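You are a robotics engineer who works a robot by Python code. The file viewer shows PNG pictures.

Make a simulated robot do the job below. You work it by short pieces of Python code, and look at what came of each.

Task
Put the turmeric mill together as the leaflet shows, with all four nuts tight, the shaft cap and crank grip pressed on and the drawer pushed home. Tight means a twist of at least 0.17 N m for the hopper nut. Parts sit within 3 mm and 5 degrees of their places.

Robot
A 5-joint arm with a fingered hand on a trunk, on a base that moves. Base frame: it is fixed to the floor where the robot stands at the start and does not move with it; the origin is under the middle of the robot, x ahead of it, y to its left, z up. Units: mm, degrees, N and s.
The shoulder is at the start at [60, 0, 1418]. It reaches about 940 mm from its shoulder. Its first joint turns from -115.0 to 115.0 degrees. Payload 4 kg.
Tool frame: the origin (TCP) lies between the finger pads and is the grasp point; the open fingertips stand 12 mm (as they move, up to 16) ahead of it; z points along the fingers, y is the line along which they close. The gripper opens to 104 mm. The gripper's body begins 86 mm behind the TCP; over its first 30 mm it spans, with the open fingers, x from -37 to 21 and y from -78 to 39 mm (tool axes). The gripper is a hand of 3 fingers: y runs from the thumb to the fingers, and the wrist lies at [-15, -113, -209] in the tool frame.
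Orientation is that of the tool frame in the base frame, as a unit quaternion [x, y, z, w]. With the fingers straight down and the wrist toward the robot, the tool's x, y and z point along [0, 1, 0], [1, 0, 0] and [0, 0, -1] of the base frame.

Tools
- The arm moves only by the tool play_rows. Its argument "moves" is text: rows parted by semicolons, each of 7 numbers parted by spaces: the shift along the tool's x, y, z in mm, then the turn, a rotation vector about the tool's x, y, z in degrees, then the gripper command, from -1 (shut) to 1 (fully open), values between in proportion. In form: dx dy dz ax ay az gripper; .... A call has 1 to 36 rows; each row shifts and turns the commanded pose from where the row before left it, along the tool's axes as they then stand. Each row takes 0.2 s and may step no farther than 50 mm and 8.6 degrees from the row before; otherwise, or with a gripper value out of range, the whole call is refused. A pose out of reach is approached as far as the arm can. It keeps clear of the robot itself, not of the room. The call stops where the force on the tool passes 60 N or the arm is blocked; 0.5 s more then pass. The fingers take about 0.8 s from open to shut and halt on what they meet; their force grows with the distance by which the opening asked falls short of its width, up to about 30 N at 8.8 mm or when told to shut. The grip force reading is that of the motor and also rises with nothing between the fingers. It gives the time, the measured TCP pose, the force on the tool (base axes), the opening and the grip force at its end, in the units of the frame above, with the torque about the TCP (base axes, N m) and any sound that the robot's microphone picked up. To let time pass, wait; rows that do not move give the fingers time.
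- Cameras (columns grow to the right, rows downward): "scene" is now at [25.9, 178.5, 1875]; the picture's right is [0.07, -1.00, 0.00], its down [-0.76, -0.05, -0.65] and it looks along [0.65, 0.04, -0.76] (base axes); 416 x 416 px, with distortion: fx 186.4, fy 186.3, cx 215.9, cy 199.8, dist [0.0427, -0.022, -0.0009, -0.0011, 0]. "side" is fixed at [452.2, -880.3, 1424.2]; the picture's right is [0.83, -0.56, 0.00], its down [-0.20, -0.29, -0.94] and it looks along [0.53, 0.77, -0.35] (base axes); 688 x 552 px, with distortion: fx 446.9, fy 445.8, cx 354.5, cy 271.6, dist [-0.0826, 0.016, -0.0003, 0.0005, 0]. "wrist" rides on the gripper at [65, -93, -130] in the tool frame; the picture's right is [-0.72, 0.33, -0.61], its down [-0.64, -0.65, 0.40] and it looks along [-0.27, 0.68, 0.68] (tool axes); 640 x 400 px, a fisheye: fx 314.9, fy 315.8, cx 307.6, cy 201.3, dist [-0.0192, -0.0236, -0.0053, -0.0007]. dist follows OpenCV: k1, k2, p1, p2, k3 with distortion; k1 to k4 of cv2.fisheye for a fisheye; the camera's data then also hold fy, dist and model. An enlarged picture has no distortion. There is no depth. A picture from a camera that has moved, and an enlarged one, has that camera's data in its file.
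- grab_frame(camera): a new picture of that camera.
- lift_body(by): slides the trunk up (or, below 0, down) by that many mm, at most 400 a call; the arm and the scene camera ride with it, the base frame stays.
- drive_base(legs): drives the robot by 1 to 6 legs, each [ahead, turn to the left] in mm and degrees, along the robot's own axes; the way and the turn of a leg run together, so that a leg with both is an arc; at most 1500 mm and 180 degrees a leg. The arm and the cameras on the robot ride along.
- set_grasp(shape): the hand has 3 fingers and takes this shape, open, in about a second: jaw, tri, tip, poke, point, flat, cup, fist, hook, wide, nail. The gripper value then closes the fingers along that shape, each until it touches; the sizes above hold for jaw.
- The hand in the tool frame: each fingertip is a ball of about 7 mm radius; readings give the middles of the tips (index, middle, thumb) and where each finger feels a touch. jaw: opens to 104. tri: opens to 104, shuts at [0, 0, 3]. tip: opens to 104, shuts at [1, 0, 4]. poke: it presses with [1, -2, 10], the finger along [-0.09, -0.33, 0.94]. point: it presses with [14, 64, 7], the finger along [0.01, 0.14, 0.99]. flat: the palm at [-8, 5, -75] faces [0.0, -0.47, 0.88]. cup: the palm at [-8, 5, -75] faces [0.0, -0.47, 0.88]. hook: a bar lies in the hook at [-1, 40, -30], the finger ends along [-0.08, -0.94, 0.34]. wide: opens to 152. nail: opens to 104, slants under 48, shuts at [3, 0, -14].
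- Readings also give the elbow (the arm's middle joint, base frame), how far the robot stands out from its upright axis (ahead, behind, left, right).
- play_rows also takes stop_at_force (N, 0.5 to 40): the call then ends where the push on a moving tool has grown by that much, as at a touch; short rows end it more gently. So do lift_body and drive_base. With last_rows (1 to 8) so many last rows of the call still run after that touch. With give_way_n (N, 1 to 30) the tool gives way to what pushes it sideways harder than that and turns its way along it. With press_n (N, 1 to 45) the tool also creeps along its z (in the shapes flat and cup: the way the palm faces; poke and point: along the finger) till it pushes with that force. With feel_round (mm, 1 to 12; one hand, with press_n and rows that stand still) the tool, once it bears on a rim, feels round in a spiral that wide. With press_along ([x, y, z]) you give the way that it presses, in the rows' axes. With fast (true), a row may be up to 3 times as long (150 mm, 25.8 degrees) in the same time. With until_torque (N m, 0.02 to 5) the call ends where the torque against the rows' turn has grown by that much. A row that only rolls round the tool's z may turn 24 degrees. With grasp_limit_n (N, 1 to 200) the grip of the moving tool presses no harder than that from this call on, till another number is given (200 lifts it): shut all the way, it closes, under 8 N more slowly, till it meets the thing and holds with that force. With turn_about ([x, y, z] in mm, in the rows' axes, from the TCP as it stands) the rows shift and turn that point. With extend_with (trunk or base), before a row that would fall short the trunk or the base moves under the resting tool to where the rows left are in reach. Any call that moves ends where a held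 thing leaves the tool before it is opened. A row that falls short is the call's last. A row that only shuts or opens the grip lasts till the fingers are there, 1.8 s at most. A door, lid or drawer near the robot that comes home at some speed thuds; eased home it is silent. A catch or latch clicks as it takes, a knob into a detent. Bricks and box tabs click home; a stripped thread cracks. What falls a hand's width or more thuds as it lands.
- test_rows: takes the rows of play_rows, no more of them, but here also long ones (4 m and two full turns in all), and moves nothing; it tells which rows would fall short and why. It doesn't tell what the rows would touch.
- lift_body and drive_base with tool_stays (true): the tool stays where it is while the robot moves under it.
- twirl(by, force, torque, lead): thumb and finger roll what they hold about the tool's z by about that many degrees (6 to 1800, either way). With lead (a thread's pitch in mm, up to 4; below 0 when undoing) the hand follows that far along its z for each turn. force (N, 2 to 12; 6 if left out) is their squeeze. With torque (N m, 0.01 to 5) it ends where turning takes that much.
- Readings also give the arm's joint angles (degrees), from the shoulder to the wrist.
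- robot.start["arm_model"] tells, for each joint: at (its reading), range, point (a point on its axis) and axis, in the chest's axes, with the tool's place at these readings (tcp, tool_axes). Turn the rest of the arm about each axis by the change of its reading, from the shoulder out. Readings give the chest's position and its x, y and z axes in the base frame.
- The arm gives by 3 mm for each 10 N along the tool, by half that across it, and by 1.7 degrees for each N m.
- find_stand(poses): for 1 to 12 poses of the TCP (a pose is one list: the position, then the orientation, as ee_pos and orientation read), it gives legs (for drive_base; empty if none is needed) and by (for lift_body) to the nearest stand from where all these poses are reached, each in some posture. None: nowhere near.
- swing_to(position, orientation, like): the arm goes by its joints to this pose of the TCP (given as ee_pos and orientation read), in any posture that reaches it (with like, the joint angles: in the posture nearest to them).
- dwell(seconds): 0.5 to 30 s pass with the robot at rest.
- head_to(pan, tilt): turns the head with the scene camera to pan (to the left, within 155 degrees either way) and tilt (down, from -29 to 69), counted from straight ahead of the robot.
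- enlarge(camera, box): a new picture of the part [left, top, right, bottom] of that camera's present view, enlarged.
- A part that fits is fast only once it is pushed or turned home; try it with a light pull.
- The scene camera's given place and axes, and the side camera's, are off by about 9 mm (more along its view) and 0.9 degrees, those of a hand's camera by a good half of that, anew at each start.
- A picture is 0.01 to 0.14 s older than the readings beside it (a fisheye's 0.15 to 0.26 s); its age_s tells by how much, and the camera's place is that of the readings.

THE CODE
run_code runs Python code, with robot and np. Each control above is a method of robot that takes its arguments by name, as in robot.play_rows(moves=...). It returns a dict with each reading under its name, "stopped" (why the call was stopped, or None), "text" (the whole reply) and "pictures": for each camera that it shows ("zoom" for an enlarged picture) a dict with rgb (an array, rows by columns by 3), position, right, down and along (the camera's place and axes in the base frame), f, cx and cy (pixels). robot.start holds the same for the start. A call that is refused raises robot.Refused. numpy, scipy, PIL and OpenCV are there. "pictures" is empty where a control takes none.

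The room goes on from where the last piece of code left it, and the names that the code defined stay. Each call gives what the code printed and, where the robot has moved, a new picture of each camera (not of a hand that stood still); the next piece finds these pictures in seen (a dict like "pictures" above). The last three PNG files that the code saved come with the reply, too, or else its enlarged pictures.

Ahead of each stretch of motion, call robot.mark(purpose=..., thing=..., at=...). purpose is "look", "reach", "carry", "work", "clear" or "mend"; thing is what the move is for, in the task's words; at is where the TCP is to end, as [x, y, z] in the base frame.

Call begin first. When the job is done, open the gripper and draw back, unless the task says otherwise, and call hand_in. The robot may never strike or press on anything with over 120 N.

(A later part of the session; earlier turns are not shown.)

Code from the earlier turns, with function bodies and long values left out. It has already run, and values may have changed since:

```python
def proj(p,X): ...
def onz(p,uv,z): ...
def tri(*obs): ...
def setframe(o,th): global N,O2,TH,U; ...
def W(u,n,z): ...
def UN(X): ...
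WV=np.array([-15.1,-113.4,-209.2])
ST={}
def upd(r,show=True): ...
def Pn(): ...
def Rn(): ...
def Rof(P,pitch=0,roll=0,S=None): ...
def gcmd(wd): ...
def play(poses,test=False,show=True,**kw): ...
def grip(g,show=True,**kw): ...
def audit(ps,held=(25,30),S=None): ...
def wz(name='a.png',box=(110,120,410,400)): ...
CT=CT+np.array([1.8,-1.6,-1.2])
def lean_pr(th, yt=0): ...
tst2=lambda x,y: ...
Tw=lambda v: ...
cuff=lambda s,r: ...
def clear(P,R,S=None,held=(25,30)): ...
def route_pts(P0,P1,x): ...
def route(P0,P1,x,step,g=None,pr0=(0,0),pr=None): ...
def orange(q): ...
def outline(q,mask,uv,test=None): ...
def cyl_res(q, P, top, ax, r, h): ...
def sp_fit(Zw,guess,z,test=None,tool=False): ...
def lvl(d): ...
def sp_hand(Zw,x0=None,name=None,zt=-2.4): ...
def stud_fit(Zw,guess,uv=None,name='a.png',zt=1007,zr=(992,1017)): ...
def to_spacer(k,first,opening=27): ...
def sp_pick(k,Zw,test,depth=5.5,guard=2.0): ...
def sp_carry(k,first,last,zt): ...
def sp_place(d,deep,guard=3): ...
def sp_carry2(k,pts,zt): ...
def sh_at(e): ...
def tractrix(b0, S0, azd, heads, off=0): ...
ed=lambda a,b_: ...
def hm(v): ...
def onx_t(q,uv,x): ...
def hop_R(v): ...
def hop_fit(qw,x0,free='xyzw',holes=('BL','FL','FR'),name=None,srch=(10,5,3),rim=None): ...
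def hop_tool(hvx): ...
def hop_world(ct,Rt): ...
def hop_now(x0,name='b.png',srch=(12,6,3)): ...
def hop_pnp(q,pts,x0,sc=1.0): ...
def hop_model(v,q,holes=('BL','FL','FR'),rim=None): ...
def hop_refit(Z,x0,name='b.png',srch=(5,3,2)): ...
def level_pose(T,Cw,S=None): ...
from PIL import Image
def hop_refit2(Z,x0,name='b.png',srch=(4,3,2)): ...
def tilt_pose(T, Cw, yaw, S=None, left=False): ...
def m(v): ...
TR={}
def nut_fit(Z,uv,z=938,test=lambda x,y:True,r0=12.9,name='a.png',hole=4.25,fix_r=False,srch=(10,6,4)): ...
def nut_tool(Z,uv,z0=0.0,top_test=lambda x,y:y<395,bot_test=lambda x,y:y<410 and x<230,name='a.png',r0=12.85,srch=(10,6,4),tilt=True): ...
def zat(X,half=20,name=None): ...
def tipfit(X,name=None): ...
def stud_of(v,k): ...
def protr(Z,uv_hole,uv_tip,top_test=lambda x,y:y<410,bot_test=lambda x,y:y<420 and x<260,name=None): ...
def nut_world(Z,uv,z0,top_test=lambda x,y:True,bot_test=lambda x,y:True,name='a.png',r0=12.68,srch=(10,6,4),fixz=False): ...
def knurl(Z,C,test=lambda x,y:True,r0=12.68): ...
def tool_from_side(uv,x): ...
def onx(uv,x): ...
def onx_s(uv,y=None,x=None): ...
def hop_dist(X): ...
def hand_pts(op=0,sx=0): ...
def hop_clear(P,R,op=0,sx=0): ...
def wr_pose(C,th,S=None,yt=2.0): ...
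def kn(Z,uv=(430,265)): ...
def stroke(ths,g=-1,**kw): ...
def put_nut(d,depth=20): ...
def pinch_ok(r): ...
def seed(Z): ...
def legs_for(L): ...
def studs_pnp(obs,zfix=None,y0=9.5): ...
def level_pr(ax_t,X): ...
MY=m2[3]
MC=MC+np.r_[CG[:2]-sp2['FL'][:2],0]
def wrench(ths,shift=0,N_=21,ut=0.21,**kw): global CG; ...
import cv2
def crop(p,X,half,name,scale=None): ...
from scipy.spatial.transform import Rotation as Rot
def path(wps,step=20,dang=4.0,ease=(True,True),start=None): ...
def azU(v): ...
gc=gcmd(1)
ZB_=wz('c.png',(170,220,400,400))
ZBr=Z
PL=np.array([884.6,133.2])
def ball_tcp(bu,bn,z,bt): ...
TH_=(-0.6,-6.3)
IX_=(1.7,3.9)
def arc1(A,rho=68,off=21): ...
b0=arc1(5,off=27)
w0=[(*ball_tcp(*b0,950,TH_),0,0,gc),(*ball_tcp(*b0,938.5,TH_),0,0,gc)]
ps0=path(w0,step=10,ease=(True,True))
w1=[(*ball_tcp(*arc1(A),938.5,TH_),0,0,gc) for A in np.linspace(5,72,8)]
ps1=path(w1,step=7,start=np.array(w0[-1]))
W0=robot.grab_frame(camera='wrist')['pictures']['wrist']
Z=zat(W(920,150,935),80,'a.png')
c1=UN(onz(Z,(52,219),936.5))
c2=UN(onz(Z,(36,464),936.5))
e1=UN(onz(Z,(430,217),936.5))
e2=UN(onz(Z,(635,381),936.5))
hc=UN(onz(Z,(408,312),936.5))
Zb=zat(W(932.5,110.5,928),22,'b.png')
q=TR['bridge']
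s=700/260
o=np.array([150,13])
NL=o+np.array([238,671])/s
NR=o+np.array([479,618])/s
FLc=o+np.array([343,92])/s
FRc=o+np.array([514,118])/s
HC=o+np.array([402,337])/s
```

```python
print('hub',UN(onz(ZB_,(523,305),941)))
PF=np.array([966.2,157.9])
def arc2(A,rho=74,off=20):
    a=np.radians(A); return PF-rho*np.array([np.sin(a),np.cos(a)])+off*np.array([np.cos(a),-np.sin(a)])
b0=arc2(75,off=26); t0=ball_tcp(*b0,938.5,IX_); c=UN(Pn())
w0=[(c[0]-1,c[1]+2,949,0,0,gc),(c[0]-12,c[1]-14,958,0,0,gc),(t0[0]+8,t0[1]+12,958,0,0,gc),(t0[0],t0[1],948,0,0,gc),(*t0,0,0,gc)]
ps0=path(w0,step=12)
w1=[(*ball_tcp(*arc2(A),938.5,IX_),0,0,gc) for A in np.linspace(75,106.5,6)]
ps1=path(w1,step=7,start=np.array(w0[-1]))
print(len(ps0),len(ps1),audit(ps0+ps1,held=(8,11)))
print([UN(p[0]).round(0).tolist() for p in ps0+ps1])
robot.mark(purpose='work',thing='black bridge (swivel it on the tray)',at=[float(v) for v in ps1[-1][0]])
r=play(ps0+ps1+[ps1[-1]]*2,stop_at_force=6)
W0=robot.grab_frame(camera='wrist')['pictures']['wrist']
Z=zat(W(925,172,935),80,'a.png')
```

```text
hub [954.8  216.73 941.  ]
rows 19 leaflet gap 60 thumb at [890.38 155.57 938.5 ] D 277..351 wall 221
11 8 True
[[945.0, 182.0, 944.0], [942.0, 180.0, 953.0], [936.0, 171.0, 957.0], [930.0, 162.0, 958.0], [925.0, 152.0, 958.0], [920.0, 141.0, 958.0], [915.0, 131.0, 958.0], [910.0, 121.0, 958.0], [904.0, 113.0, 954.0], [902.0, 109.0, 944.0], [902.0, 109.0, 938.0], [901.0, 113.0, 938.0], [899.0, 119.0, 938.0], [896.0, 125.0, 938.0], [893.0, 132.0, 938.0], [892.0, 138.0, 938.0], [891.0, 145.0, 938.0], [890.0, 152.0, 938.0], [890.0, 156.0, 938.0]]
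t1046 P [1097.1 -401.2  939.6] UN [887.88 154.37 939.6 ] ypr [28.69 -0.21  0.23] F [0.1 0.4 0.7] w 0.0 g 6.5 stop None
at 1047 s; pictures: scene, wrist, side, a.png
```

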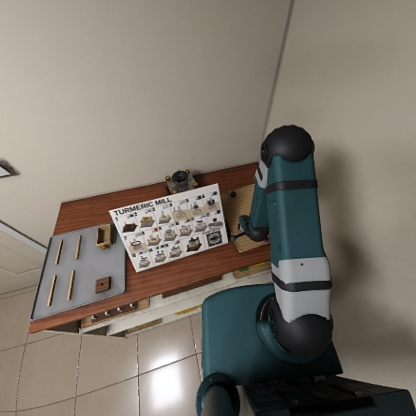

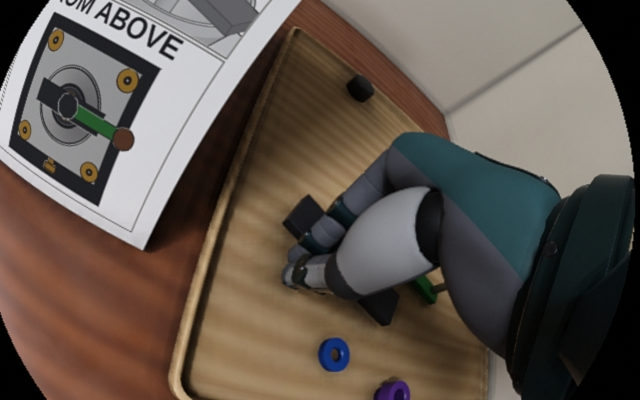

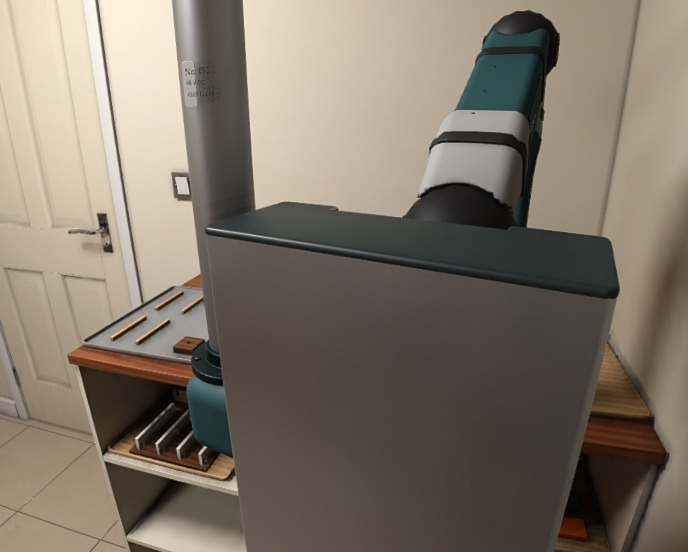

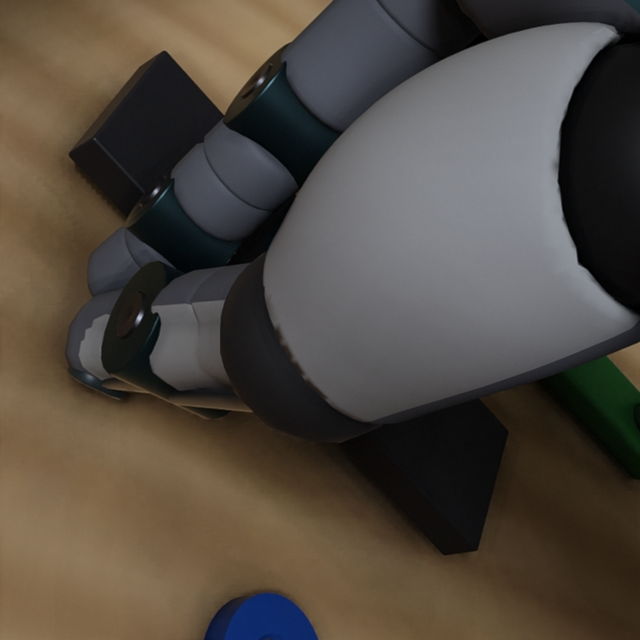

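```python
Cn={k:UN(onz(Z,uv,936.0))[:2] for k,uv in dict(FL=(164,51),NL=(95,137),FR=(508,433),NR=(477,549)).items()}
print(Cn)
cB=np.mean(list(Cn.values()),0); dB=(Cn['FR']+Cn['NR']-Cn['FL']-Cn['NL'])/2
print(cB,np.linalg.norm(dB),np.degrees(np.arctan2(dB[1],dB[0])),np.linalg.norm(Cn['FL']-Cn['NL']),np.linalg.norm(Cn['FR']-Cn['NR']))
for z in (928,929,930): print(z,UN(onz(Z,(69,155),z)),UN(onz(Z,(445,553),z)))
p_,r_=lean_pr(1.0); R=Rof(W(*cB,938),p_,r_); print(azU(-R[:,0]))
ZF=wz('b.png',(0,0,200,220))
```

```text
{'FL': array([885.66, 202.26]), 'NL': array([876.43, 178.3 ]), 'FR': array([978.05, 166.53]), 'NR': array([968.77, 142.39])}
[927.23 172.37] 99.06448996644592 -21.196248021507902 25.67144974053729 25.861806399611467
928 [876.76 178.43 928.  ] [969.84 142.89 928.  ]
929 [876.26 177.72 929.  ] [968.67 142.44 929.  ]
930 [875.76 177.01 930.  ] [967.5  141.98 930.  ]
-18.421007872753655
at 1049 s; pictures: b.png
```

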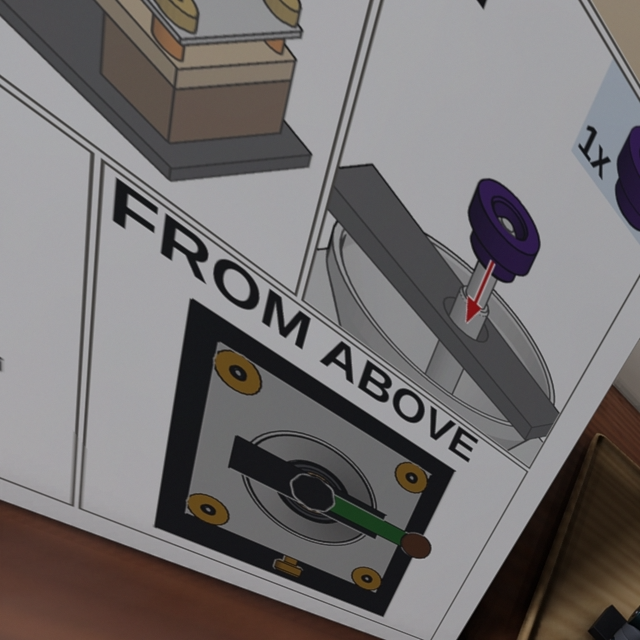

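```python
t0=ball_tcp(*cB,937.5,(-2.0,0.3)); c=UN(Pn())
robot.mark(purpose='reach',thing='black bridge',at=[float(v) for v in W(*t0)])
ps=path([(c[0]+1,c[1]-2,952,0,0,gc),(c[0]+14,c[1]+2,966,0,0,gc),(t0[0],t0[1],972,0,0,gc)],step=14)
print(audit(ps,held=(8,11)))
r=play(ps)
r=robot.set_grasp(shape='jaw'); upd(r); ST['g']=1
print(r['fingertips'])
ps=path([(t0[0],t0[1],964,0,0,gcmd(70)),(t0[0],t0[1],955,0,0,gcmd(38))],step=4,ease=(False,False))
r=play(ps+[ps[-1]]*3); print(r['fingertips'])
W0=robot.grab_frame(camera='wrist')['pictures']['wrist']
Z=zat(W(*cB,935),80,'a.png')
```

```text
rows 6 leaflet gap 59 thumb at [888.12 152.99 945.62] D 308..326 wall 243
True
t1051 P [1135.9 -417.6  970.6] UN [925.73 172.86 970.6 ] ypr [24.25 -0.09 -0.1 ] F [ 0.2 -0.1  0.2] w 0.0 g 6.0 stop None
t1052 P [1135.9 -417.9  970.6] UN [925.95 172.66 970.6 ] ypr [24.25 -0.09 -0.1 ] F [ 0.2 -0.7  1.1] w 93.9 g 0.1 stop None
[[3.2, 53.9, 4.4], [-11.4, 51.0, 3.9], [0.3, -55.7, 2.3]]
t1054 P [1136.8 -415.8  956.4] UN [924.96 174.72 956.4 ] ypr [24.34  0.    0.  ] F [-0.6 -1.3 -0.1] w 37.1 g 0.1 stop None
[[6.3, 25.2, 3.9], [-11.0, 25.7, 4.4], [0.5, -26.5, 2.6]]
at 1054 s; pictures: scene, wrist, side, a.png
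```

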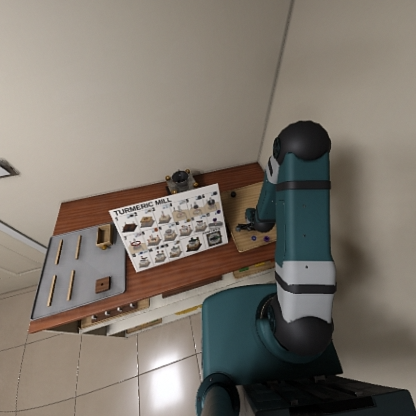

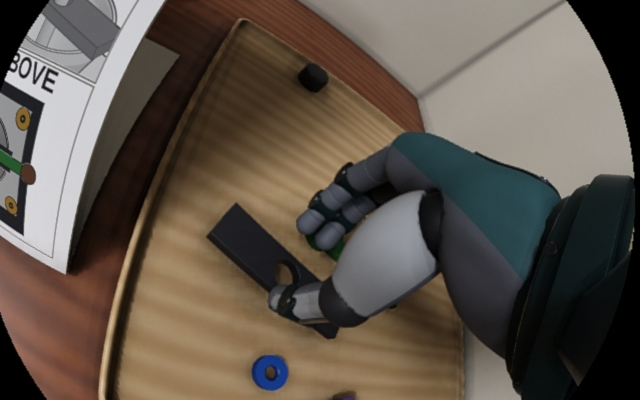

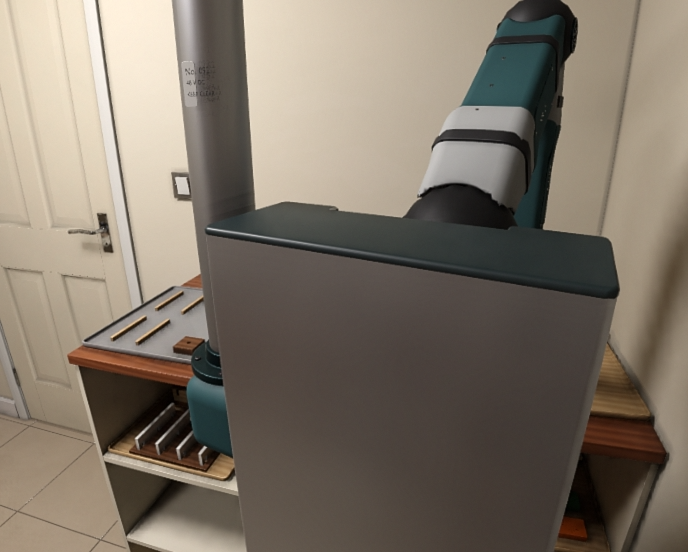

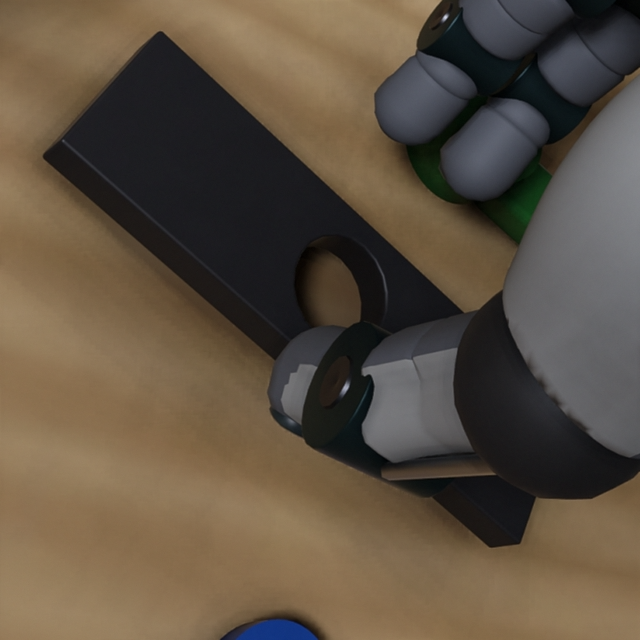

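```python
Cn2={k:UN(onz(Z,uv,936.0))[:2] for k,uv in dict(FL=(163,32),NL=(64,141),NR=(521,543)).items()}
print(Cn2)
cB2=(Cn2['FL']+Cn2['NR'])/2; print(cB2)
cB=(cB+2*cB2)/3
t0=ball_tcp(*cB,937.5,(-2.0,0.3)); print(t0)
ps=path([(t0[0],t0[1],950,0,0,gcmd(38)),(*t0,0,0,gcmd(38))],step=5)
r=play(ps+[ps[-1]],stop_at_force=5)
if not r['stopped']:
    r=grip(-1,grasp_limit_n=7)
    r=robot.dwell(seconds=0.5); upd(r); print(r['mean force'],r['fingertips'],r.get('touch'))
W0=robot.grab_frame(camera='wrist')['pictures']['wrist']
Z=zat(W(*cB,935),80,'a.png')
```

```text
{'FL': array([887.27, 202.69]), 'NL': array([877.47, 177.94]), 'NR': array([970.67, 141.6 ])}
[928.97 172.15]
[926.39 172.51 937.5 ]
t1056 P [1136.7 -419.6  942.5] UN [927.76 172.15 942.5 ] ypr [23.99  0.13 -0.32] F [ 0.1 -0.2  1.7] w 37.8 g 0.1 stop stopped in row 5: the force on the tool changed by as much as was asked; the commanded pose now lies on the row's line, as far along as the tool got
at 1056 s; pictures: scene, wrist, side, a.png
```

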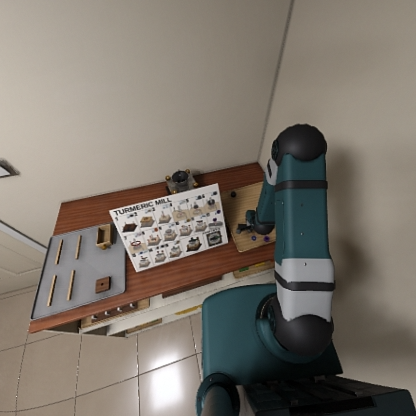

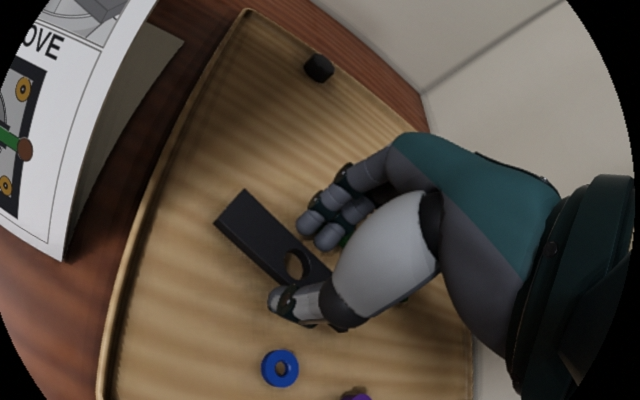

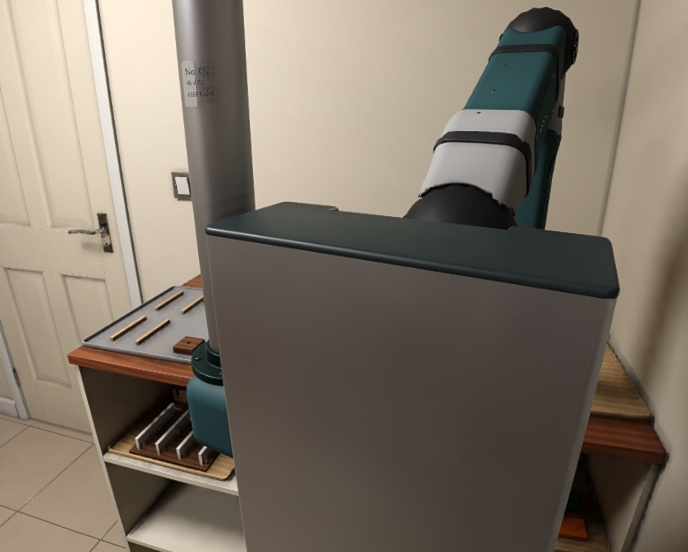

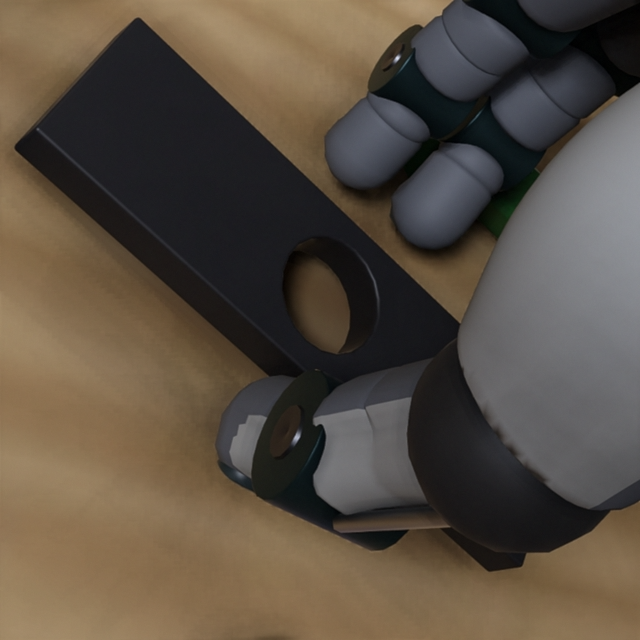

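```python
print(r['text'])
r2=robot.dwell(seconds=0.5); upd(r2); print(r2['mean force'],r2['torque'],r2.get('touch'))
Zh_=zat(W(950,205,936),30,'a.png')
print('blue',UN(onz(W0,(281,368),930)))
```

```text
time_s: 1055.6
ee_pos: [1136.7, -419.6, 942.5]
orientation: [0.543, 0.84, 0.0, 0.002]
wrist_force: [0.1, -0.2, 1.7]
torque: [0.03, -0.09, -0.01]
width: 37.8
grasp_force: 0.1
shape: jaw
fingertips: [[5.7, 26.3, 5.1], [-11.0, 25.7, 4.4], [-0.1, -26.9, 2.9]]
touch: [-, [-12.8, 39.6, 0.7], -]
joint angles: [5.0, 47.0, 0.0, 134.3, 0.0, -38.4, -0.4]
elbow: [1011.8, -492.7, 1505.9]
joints allow a turn about the tool's z of: [0.0, 0.0]
trunk travel left (down, up): [-815.0, 175.0]
robot x, y, heading: [709.1, -626.9, 29.0]
stands out: [538.0, 286.0, 326.0, 326.0]
chest position: [709.4, -632.3, 1301.5]
chest axes: [[0.8747, 0.4847, 0.0004], [-0.4847, 0.8747, -0.0001], [-0.0004, -0.0001, 1.0]]
head pan, tilt: [-5.0, 51.9]
stopped in row 5: the force on the tool changed by as much as was asked; the commanded pose now lies on the row's line, as far along as the tool got
t1056 P [1136.7 -419.7  942.4] UN [927.84 172.08 942.4 ] ypr [23.99  0.13 -0.32] F [ 0.1 -0.1  2. ] w 38.1 g 0.0 stop None
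[-0.61, -0.16, 1.5] [0.03, -0.06, 0.0] [None, [-12.9, 40.0, -0.1], None]
blue [930.68 114.48 930.  ]
at 1056 s; pictures: scene, wrist, side, a.png
```

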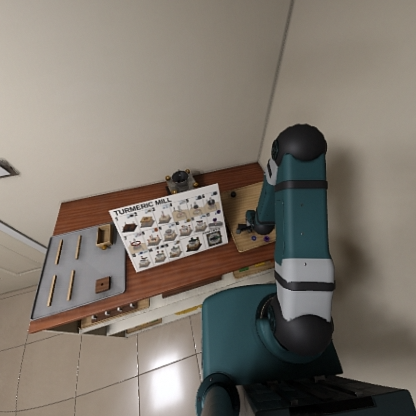

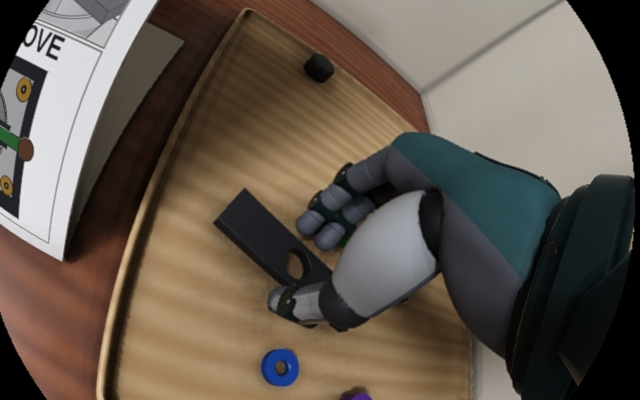

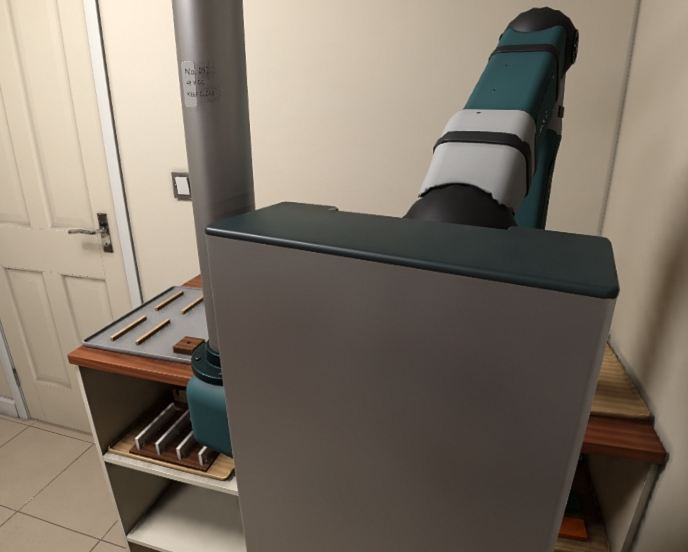

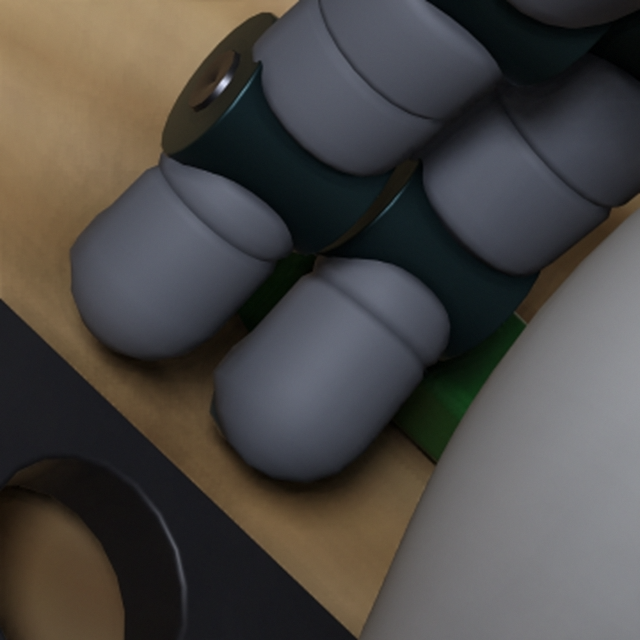

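```python
g33=gcmd(33)
r=robot.play_rows(moves=f'0.5 -2 0 0 0 0 {g33}; 0.5 -1.5 1 0 0 0 {g33}; 0.3 -1 2 0 0 0 {g33}; 0 0 1.8 0 0 0 {g33}; 0 0 0 0 0 0 {g33}',stop_at_force=5); upd(r); ST['g']=g33
print(r['fingertips'],r.get('touch'))
if not r['stopped']:
    r=grip(-1,grasp_limit_n=7)
    r=robot.dwell(seconds=0.5); upd(r); print(r['mean force'],r['fingertips'],r.get('touch'))
W0=robot.grab_frame(camera='wrist')['pictures']['wrist']
Z=zat(W(*cB,935),80,'a.png')
```

```text
t1057 P [1131.3 -419.1  936.3] UN [923.84 168.41 936.3 ] ypr [24.21  0.07 -0.16] F [0.2 0.7 0.6] w 33.3 g 0.1 stop None
[[5.4, 23.8, 4.0], [-10.0, 23.8, 4.0], [-0.5, -24.9, 2.8]] [[10.4, 25.1, 12.7], None, [3.4, -29.2, 11.9]]
t1058 P [1131.3 -419.   936.8] UN [923.76 168.47 936.8 ] ypr [24.21  0.07 -0.16] F [ 0.2 -0.4  1.7] w 21.4 g 7.3 stop None
tips [[6.2, 19.4, 5.3], [-11.2, 17.4, 4.5], [0.0, -22.5, 3.5]] touch [[6.9, 15.6, 6.9], [-11.1, 12.4, 4.5], [0.8, -17.9, 6.4]]
t1059 P [1131.4 -419.2  936.6] UN [923.98 168.42 936.6 ] ypr [24.21  0.07 -0.16] F [-0.5 -0.7  1.4] w 22.1 g 6.6 stop None
[0.35, -0.16, 0.99] [[6.1, 18.4, 4.2], [-11.2, 17.4, 4.5], [-0.6, -22.1, 3.4]] [[6.7, 15.4, 6.2], [-11.0, 13.3, 4.3], [0.0, -15.2, 3.6]]
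at 1059 s; pictures: scene, wrist, side, a.png
```

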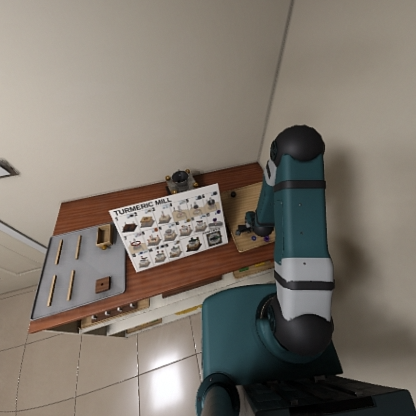

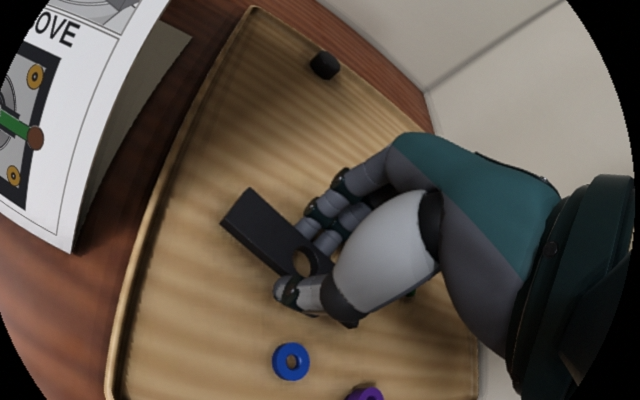

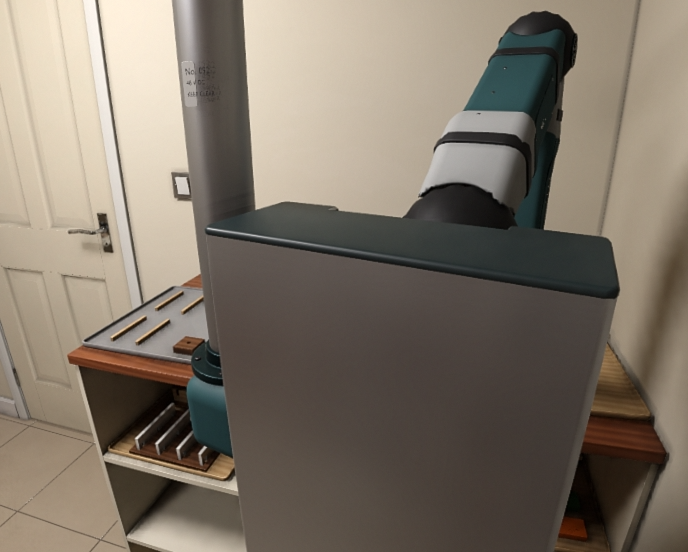

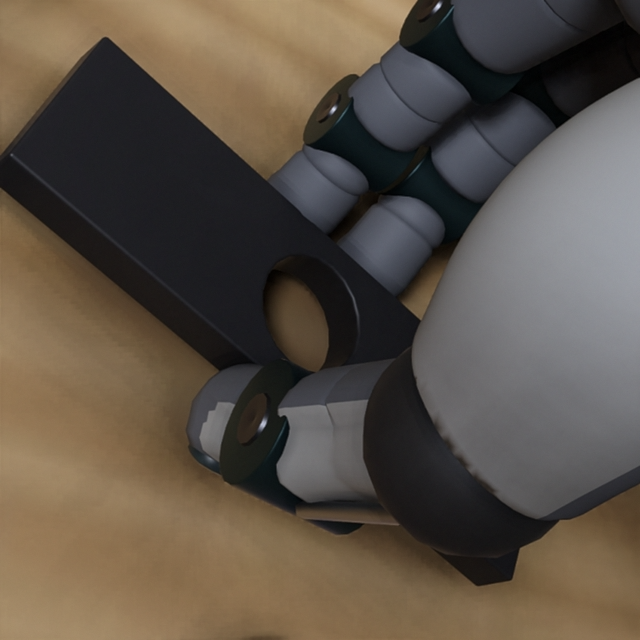

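```python
ST['g']=-1
c=UN(Pn()); m=UN(MC)
ps0=path([(c[0],c[1]-1,950,0,0,-1),(c[0]+2,c[1]+2,968,0,0,-1)],step=9,ease=(True,False))
wps=[(932,185,990,0,0,-1),(952,255,1025,0,0,-1),(955,340,1062,0,0,-1),(900,440,1105,0,0,-1),(785,484,1126,0,0,-1),(m[0]-2,m[1],1128,0,0,-1)]
ps1=path(wps,step=23,ease=(False,True),start=np.array([c[0]+2,c[1]+2,968,0,0,-1]))
ps=ps0+ps1
print(len(ps)); ok=audit(ps,held=(52,13))
if ok and len(ps)<=34:
    robot.mark(purpose='carry',thing='black bridge',at=[float(v) for v in np.r_[MC[:2],1061]])
    r=play(ps+[ps[-1]]*2); print(r['fingertips'],r.get('touch'))
    r=robot.dwell(seconds=0.5); upd(r)
    W0=robot.grab_frame(camera='wrist')['pictures']['wrist']
    Z=zat(Pn(),85,'a.png')
```

```text
31
rows 31 leaflet gap 44 cam at [ 951.17  363.62 1072.12] D 326..631 wall 40
t1066 P [1202.1   -6.2 1129.9] UN [ 658.99  492.99 1129.9 ] ypr [52.63  0.07  0.24] F [-0.6  0.  -0.4] w 22.1 g 6.9 stop None
[[6.0, 17.6, 5.3], [-11.2, 17.4, 4.5], [0.5, -20.4, 3.0]] [[5.6, 12.7, 5.5], [-10.8, 13.1, 3.3], [-0.1, -15.0, 2.8]]
t1066 P [1202.1   -6.2 1130.1] UN [ 658.99  492.99 1130.1 ] ypr [52.49  0.07  0.24] F [-0.1  0.3 -1.1] w 22.1 g 6.9 stop None
at 1066 s; pictures: scene, wrist, side, a.png
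```

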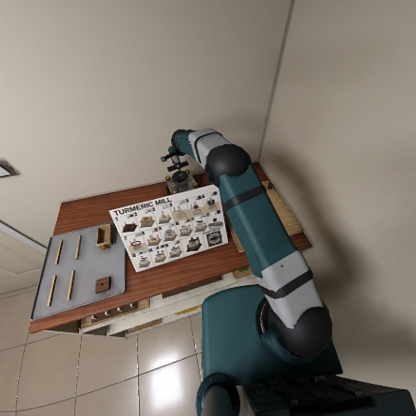

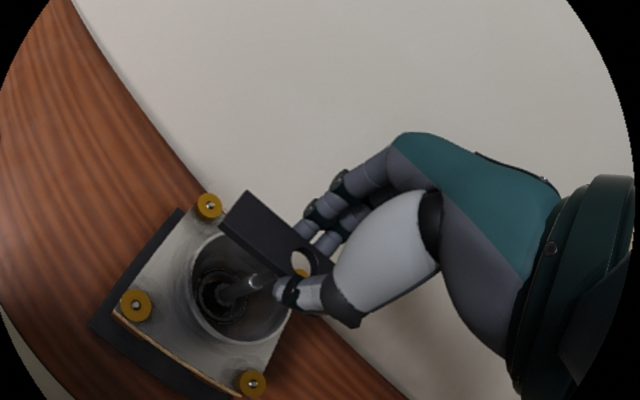

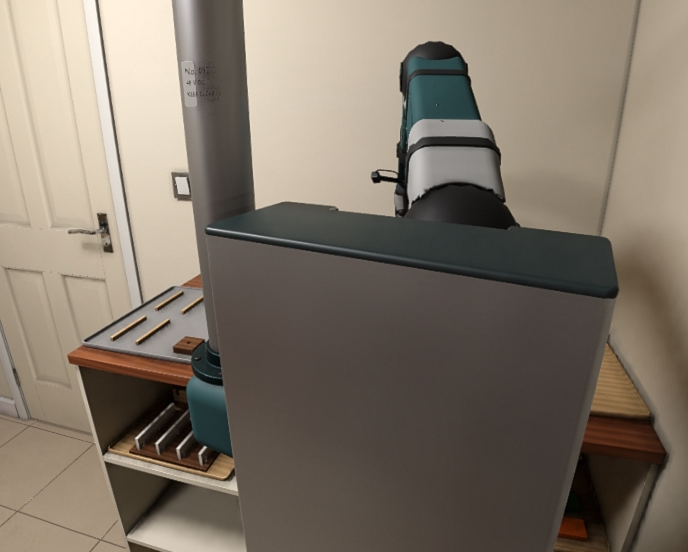

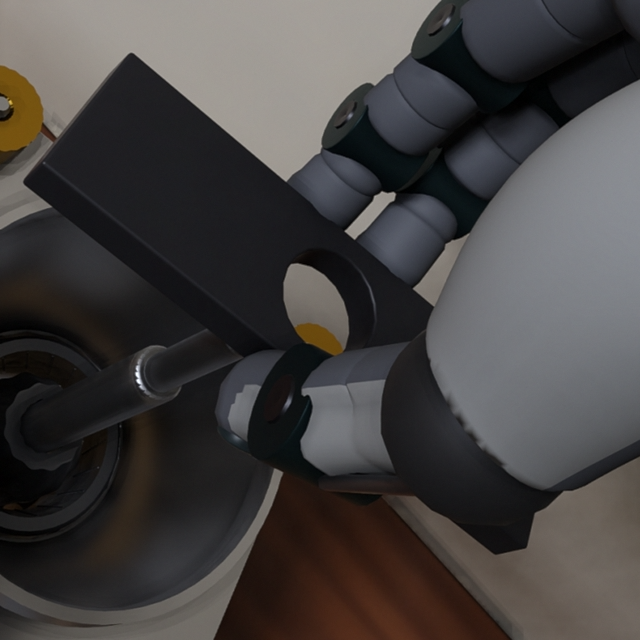

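```python
from scipy.optimize import least_squares
ZBh=Z
def br_fit(Z,obs,lines=[],L=99.3,Wd=26.0,T=7.3):
    P,R=Pn(),Rn()
    def pts(x):
        Rb=Rot.from_rotvec(np.radians(x[3:6])).as_matrix()
        return lambda m: P+R@(x[:3]+Rb@np.array(m))
    M=dict(FLt=(L/2,Wd/2,0),NLt=(L/2,-Wd/2,0),NLb=(L/2,-Wd/2,T),NRt=(-L/2,-Wd/2,0),NRb=(-L/2,-Wd/2,T),FRt=(-L/2,Wd/2,0))
    def res(x):
        f=pts(x); o=[]
        for k,uv in obs.items(): o+=list(np.ravel(proj(Z,f(M[k])))[:2]-uv)
        for (a,b),uv in lines:
            A=np.ravel(proj(Z,f(M[a])))[:2];B=np.ravel(proj(Z,f(M[b])))[:2]; d=(B-A)/np.linalg.norm(B-A)
            o.append(d[0]*(uv[1]-A[1])-d[1]*(uv[0]-A[0]))
        return np.array(o)
    s=least_squares(res,[-2,0,1,0,0,0]); f=pts(s.x)
    return s.x,s.fun,f,M
x,fun,f,M=br_fit(Z,dict(FLt=(131,53),NLt=(46,163),NLb=(24,181),NRt=(527,546),NRb=(494,554)),[(('FLt','FRt'),(428,303)),(('NLt','NRt'),(268,349)),(('NLb','NRb'),(240,355)),(('NRt','FRt'),(532,520))])
print(x.round(2),fun.round(1))
BRx=x.copy()
im=Z['rgb'].copy()
def dr(im,Z,X,col=(255,0,0)):
    for p in X:
        u,v=np.ravel(proj(Z,p))[:2]
        if np.isfinite(u) and abs(u)<2000 and abs(v)<2000: cv2.circle(im,(int(round(u)),int(round(v))),1,col,-1)
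a=np.linspace(0,2*np.pi,48)
dr(im,Z,[f((9.3*np.cos(t),9.3*np.sin(t),0)) for t in a]); dr(im,Z,[f(m) for m in M.values()],(0,255,0))
Image.fromarray(im).save('a.png')
Zm=wz('b.png',(110,180,330,400))
print('axis az',azU(f((-1,0,0))-f((0,0,0))),'centre',UN(f((0,0,0))))
```

```text
[-2.36  0.93  1.64  0.14 -1.66  1.72] [ 0.7 -0.5 -2.1  1.  -0.3  1.9 -1.7  2.1  0.2 -0.2 -0.8  4.9  1.3  0. ]
axis az 9.516078618264364 centre [ 661.12  494.36 1128.45]
at 1066 s; pictures: a.png, b.png
```

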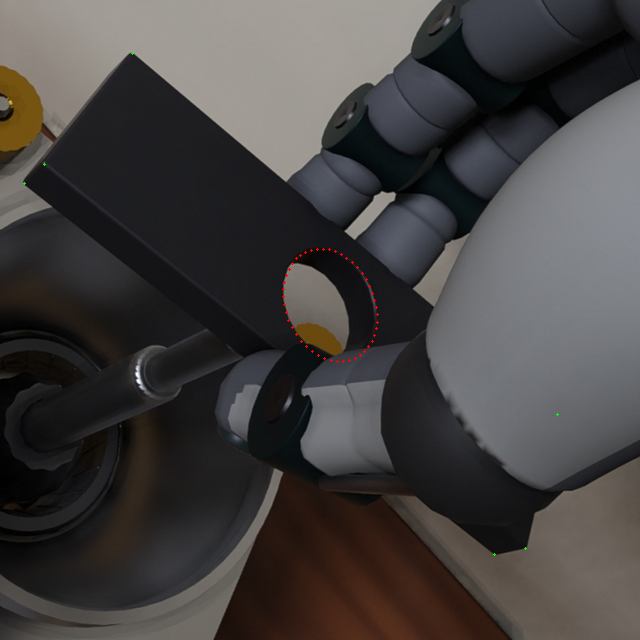

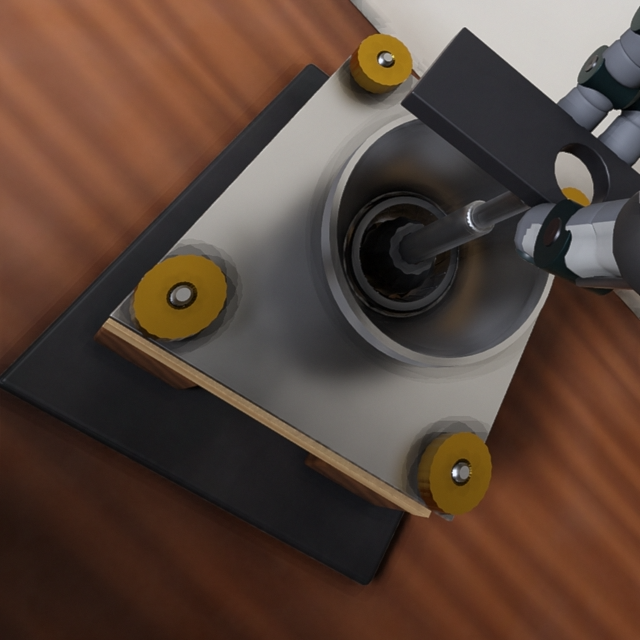

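```python
ob=dict(BL=(388,60),FL=(182,295),FR=(463,472))
def mill_fit(Zm,ob,z=None):
    def res(v):
        vv=np.r_[v[:2],(v[2] if z is None else z),v[3]]
        return np.concatenate([np.ravel(proj(Zm,stud_of(vv,k)))[:2]-uv for k,uv in ob.items()])
    s=least_squares(res,np.r_[MC[:2],1022.6,MY]); v=s.x.copy()
    if z is not None: v[2]=z
    return v,s.fun
for z in (None,1022.6):
    v,fun=mill_fit(Zm,ob,z); print(UN(v[:3]).round(2),v[3].round(2),fun.round(1))
v,fun=mill_fit(Zm,ob)
im=Zm['rgb'].copy(); dz=v[2]-1022.6
for rr,zz,col in ((46,1053,(255,0,0)),(43.5,1053,(0,255,0)),(6,1069,(0,255,255))):
    dr(im,Zm,[np.r_[v[:2],zz+dz]+rr*np.array([np.cos(t),np.sin(t),0]) for t in np.linspace(0,2*np.pi,int(20+rr*1.5))],col)
Image.fromarray(im).save('a.png')
im=ZBh['rgb'].copy()
for rr,zz,col in ((46,1053,(255,0,0)),(43.5,1053,(0,255,0)),(6,1069,(0,255,255)),(4,1090,(0,255,255))):
    dr(im,ZBh,[np.r_[v[:2],zz+dz]+rr*np.array([np.cos(t),np.sin(t),0]) for t in np.linspace(0,2*np.pi,int(20+rr*1.5))],col)
Image.fromarray(im).save('b.png')
```

```text
[ 662.94  501.64 1013.24] 9.88 [-0.5 -1.1  1.1  0.3 -0.8  0.5]
[ 661.67  499.38 1022.6 ] 9.96 [ 2.2 -9.2 -3.3 -0.7  6.   5.7]
at 1066 s; pictures: a.png, b.png
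```

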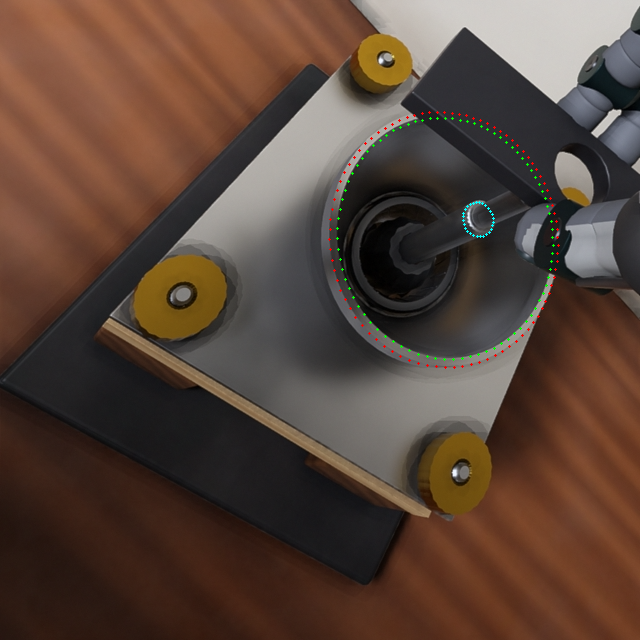

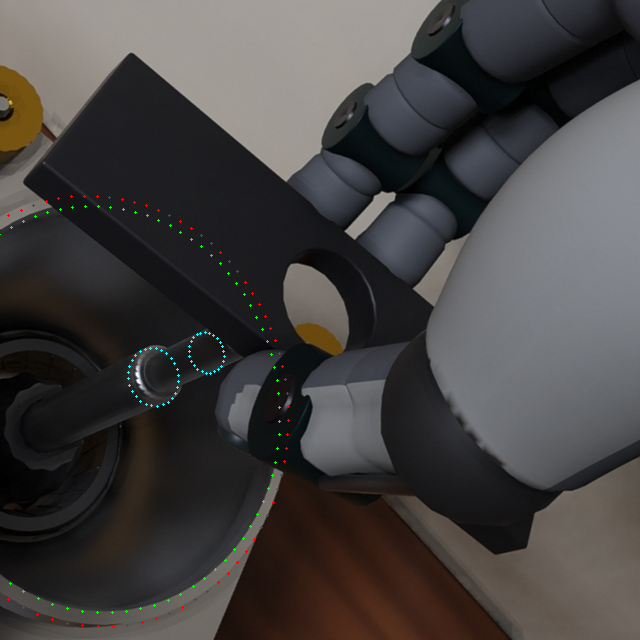

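```python
for z in (1022.6,1018,1013):
    S_={k:UN(onz(Zm,uv,z))[:2] for k,uv in ob.items()}
    print(z,{k:v_.round(1).tolist() for k,v_ in S_.items()},np.linalg.norm(S_['BL']-S_['FL']).round(1),np.linalg.norm(S_['FR']-S_['FL']).round(1),((S_['BL']+S_['FR'])/2).round(1))
print('cam',UN(Zm['position']),'tool',Rn().T@(np.array(Zm['position'])-Pn()))
Zr=zat(np.r_[MC[:2],1045]+N*2,62,'a.png')
print({k:(np.round(v_,3) if not hasattr(v_,'shape') or np.size(v_)<10 else '..') for k,v_ in Zr.items() if k not in('rgb',) and not isinstance(v_,str)})
print(WV if 'WV' in globals() and np.size(WV)<20 else type(WV)); print(CT if np.size(CT)<20 else type(CT))
```

```text
1022.6 {'BL': [597.1, 542.6], 'FL': [615.4, 432.7], 'FR': [725.8, 452.2]} 111.4 112.1 [661.4 497.4]
1018 {'BL': [596.7, 545.5], 'FL': [615.4, 433.5], 'FR': [727.9, 453.5]} 113.6 114.3 [662.3 499.5]
1013 {'BL': [596.4, 548.8], 'FL': [615.4, 434.5], 'FR': [730.3, 454.8]} 115.9 116.6 [663.3 501.8]
cam [ 614.01  388.67 1258.7 ] tool [  64.77  -93.39 -128.55]
Traceback (most recent call last):
  File "code395", line 6, in <module>
    print({k:(np.round(v_,3) if not hasattr(v_,'shape') or np.size(v_)<10 else '..') for k,v_ in Zr.items() if k not in('rgb',) and not isinstance(v_,str)})
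              ~~~~~~~~^^^^^^
ValueError: setting an array element with a sequence. The requested array has an inhomogeneous shape after 2 dimensions. The detected shape was (2, 3) + inhomogeneous part.
at 1066 s; pictures: a.png
```

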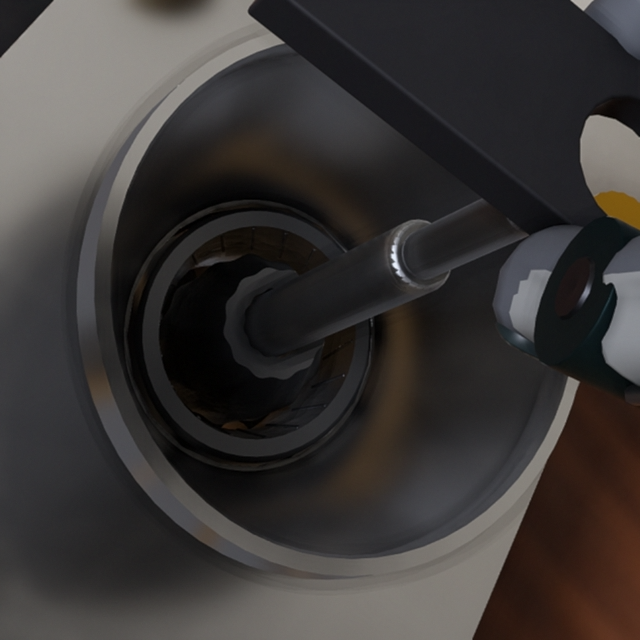

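```python
outer=[(262,36),(200,66),(150,118),(112,188),(97,270),(103,360),(135,445),(190,515),(270,563),(360,574),(450,555),(520,497),(565,420)]
inner=[(278,43),(215,70),(165,122),(128,190),(112,270),(120,358),(150,435),(203,502),(275,545),(360,556),(440,541),(510,487),(555,418)]
def cfit(Z,pts,z):
    X=np.array([UN(onz(Z,p,z))[:2] for p in pts])
    s=least_squares(lambda v: np.linalg.norm(X-v[:2],axis=1)-v[2],[660,495,45]); return s.x.round(2),s.fun.std().round(2)
for z in (1053,1048,1044):
    print(z,cfit(Zr,outer,z),cfit(Zr,inner,z),'step',UN(onz(Zr,(419,256),z+16)).round(1),UN(onz(Zr,(419,256),z+18)).round(1))
```

```text
1053 (array([660.47, 497.11,  44.16]), np.float64(0.22)) (array([660.39, 497.42,  42.02]), np.float64(0.21)) step [ 660.8  497.3 1069. ] [ 660.3  496.2 1071. ]
1048 (array([661.6 , 499.74,  45.23]), np.float64(0.23)) (array([661.52, 500.06,  43.04]), np.float64(0.22)) step [ 662.   500.2 1064. ] [ 661.5  499.  1066. ]
1044 (array([662.5 , 501.85,  46.09]), np.float64(0.23)) (array([662.42, 502.17,  43.86]), np.float64(0.22)) step [ 663.   502.5 1060. ] [ 662.5  501.3 1062. ]
at 1066 s; pictures: none, as the robot has not moved
```

```python
ZmA=Zm; ZrA=Zr; obA=dict(ob)
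c=UN(Pn())
tg=c[:2]+np.array([661.0,498.5])-np.array([661.12,494.36])
ps=path([(tg[0],tg[1],1121,0,0,-1),(tg[0],tg[1],1088,0,0,-1)],step=6)
print(audit(ps,held=(52,13)))
r=play(ps+[ps[-1]]*2,stop_at_force=4)
r=robot.dwell(seconds=0.5); upd(r)
W0=robot.grab_frame(camera='wrist')['pictures']['wrist']
Z=zat(Pn(),85,'a.png'); Zm=wz('b.png',(90,160,340,410))
```

```text
rows 9 leaflet gap 103 cam at [ 658.87  497.13 1088.  ] D 630..632 wall 37
True
t1068 P [1205.9   -2.8 1087.1] UN [ 658.92  498.09 1087.1 ] ypr [52.35  0.11  0.06] F [-0.1  0.1  0.4] w 22.1 g 6.9 stop None
t1069 P [1206.    -2.8 1087.2] UN [ 658.98  498.16 1087.2 ] ypr [52.35  0.11  0.06] F [ 0.3 -0.2 -0.7] w 22.1 g 6.9 stop None
Traceback (most recent call last):
  File "code397", line 9, in <module>
    Z=zat(Pn(),85,'a.png'); Zm=wz('b.png',(90,160,340,410))
                               ~~^^^^^^^^^^^^^^^^^^^^^^^^^^
  File "code44", line 3, in wz
    Z=zoom('wrist',list(box),name); Z['T']=(Pn(),Rn()); return Z
  File "code2", line 3, in zoom
    r=robot.enlarge(camera=cam,box=[float(b) for b in box])
Refused: 410.0 is not a number from 0 to 400
at 1069 s; pictures: scene, wrist, side, a.png
```

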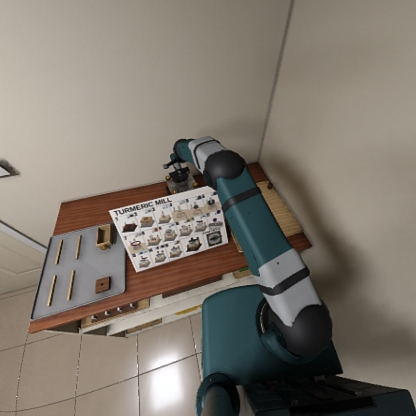

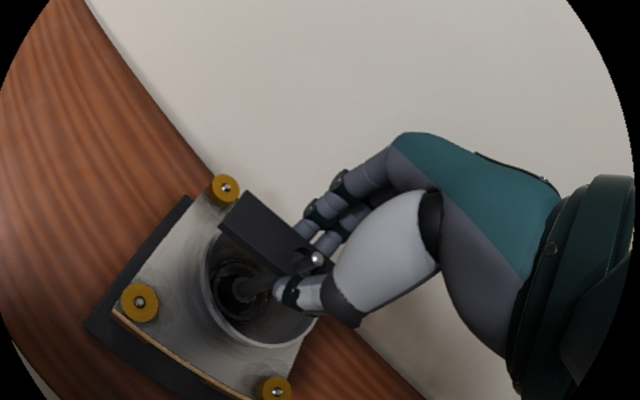

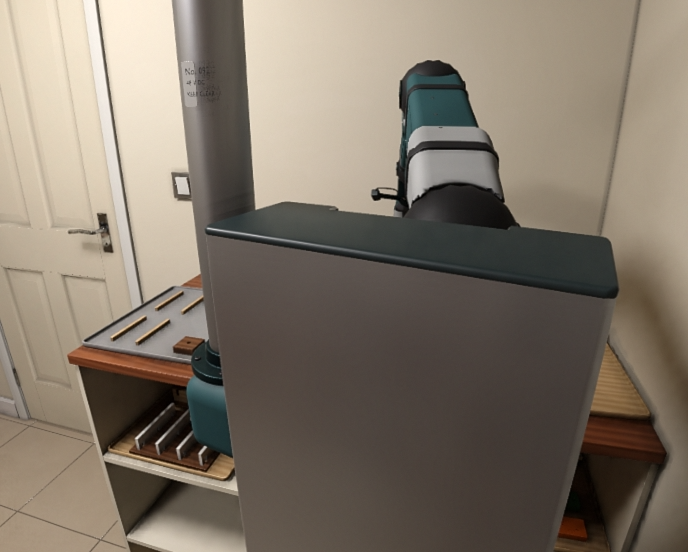

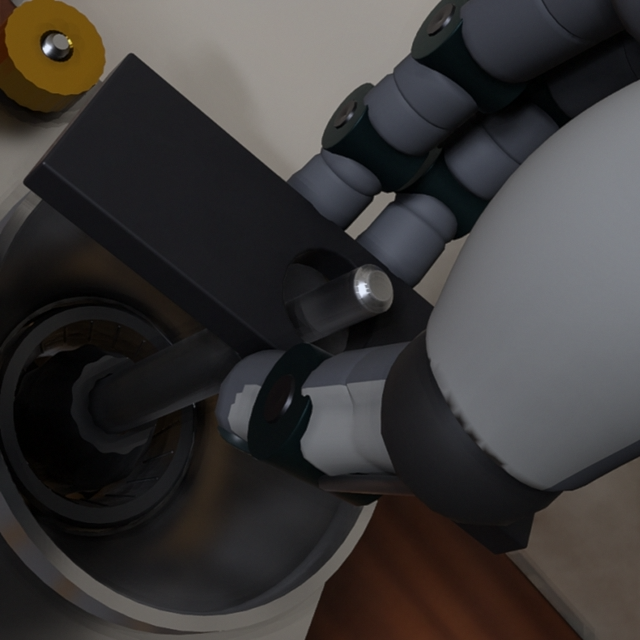

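```python
Zm=wz('b.png',(100,165,335,400))
Zr=zat(np.r_[MC[:2],1050]+N*2,62,'a.png')
```

```text
at 1069 s; pictures: b.png, a.png
```

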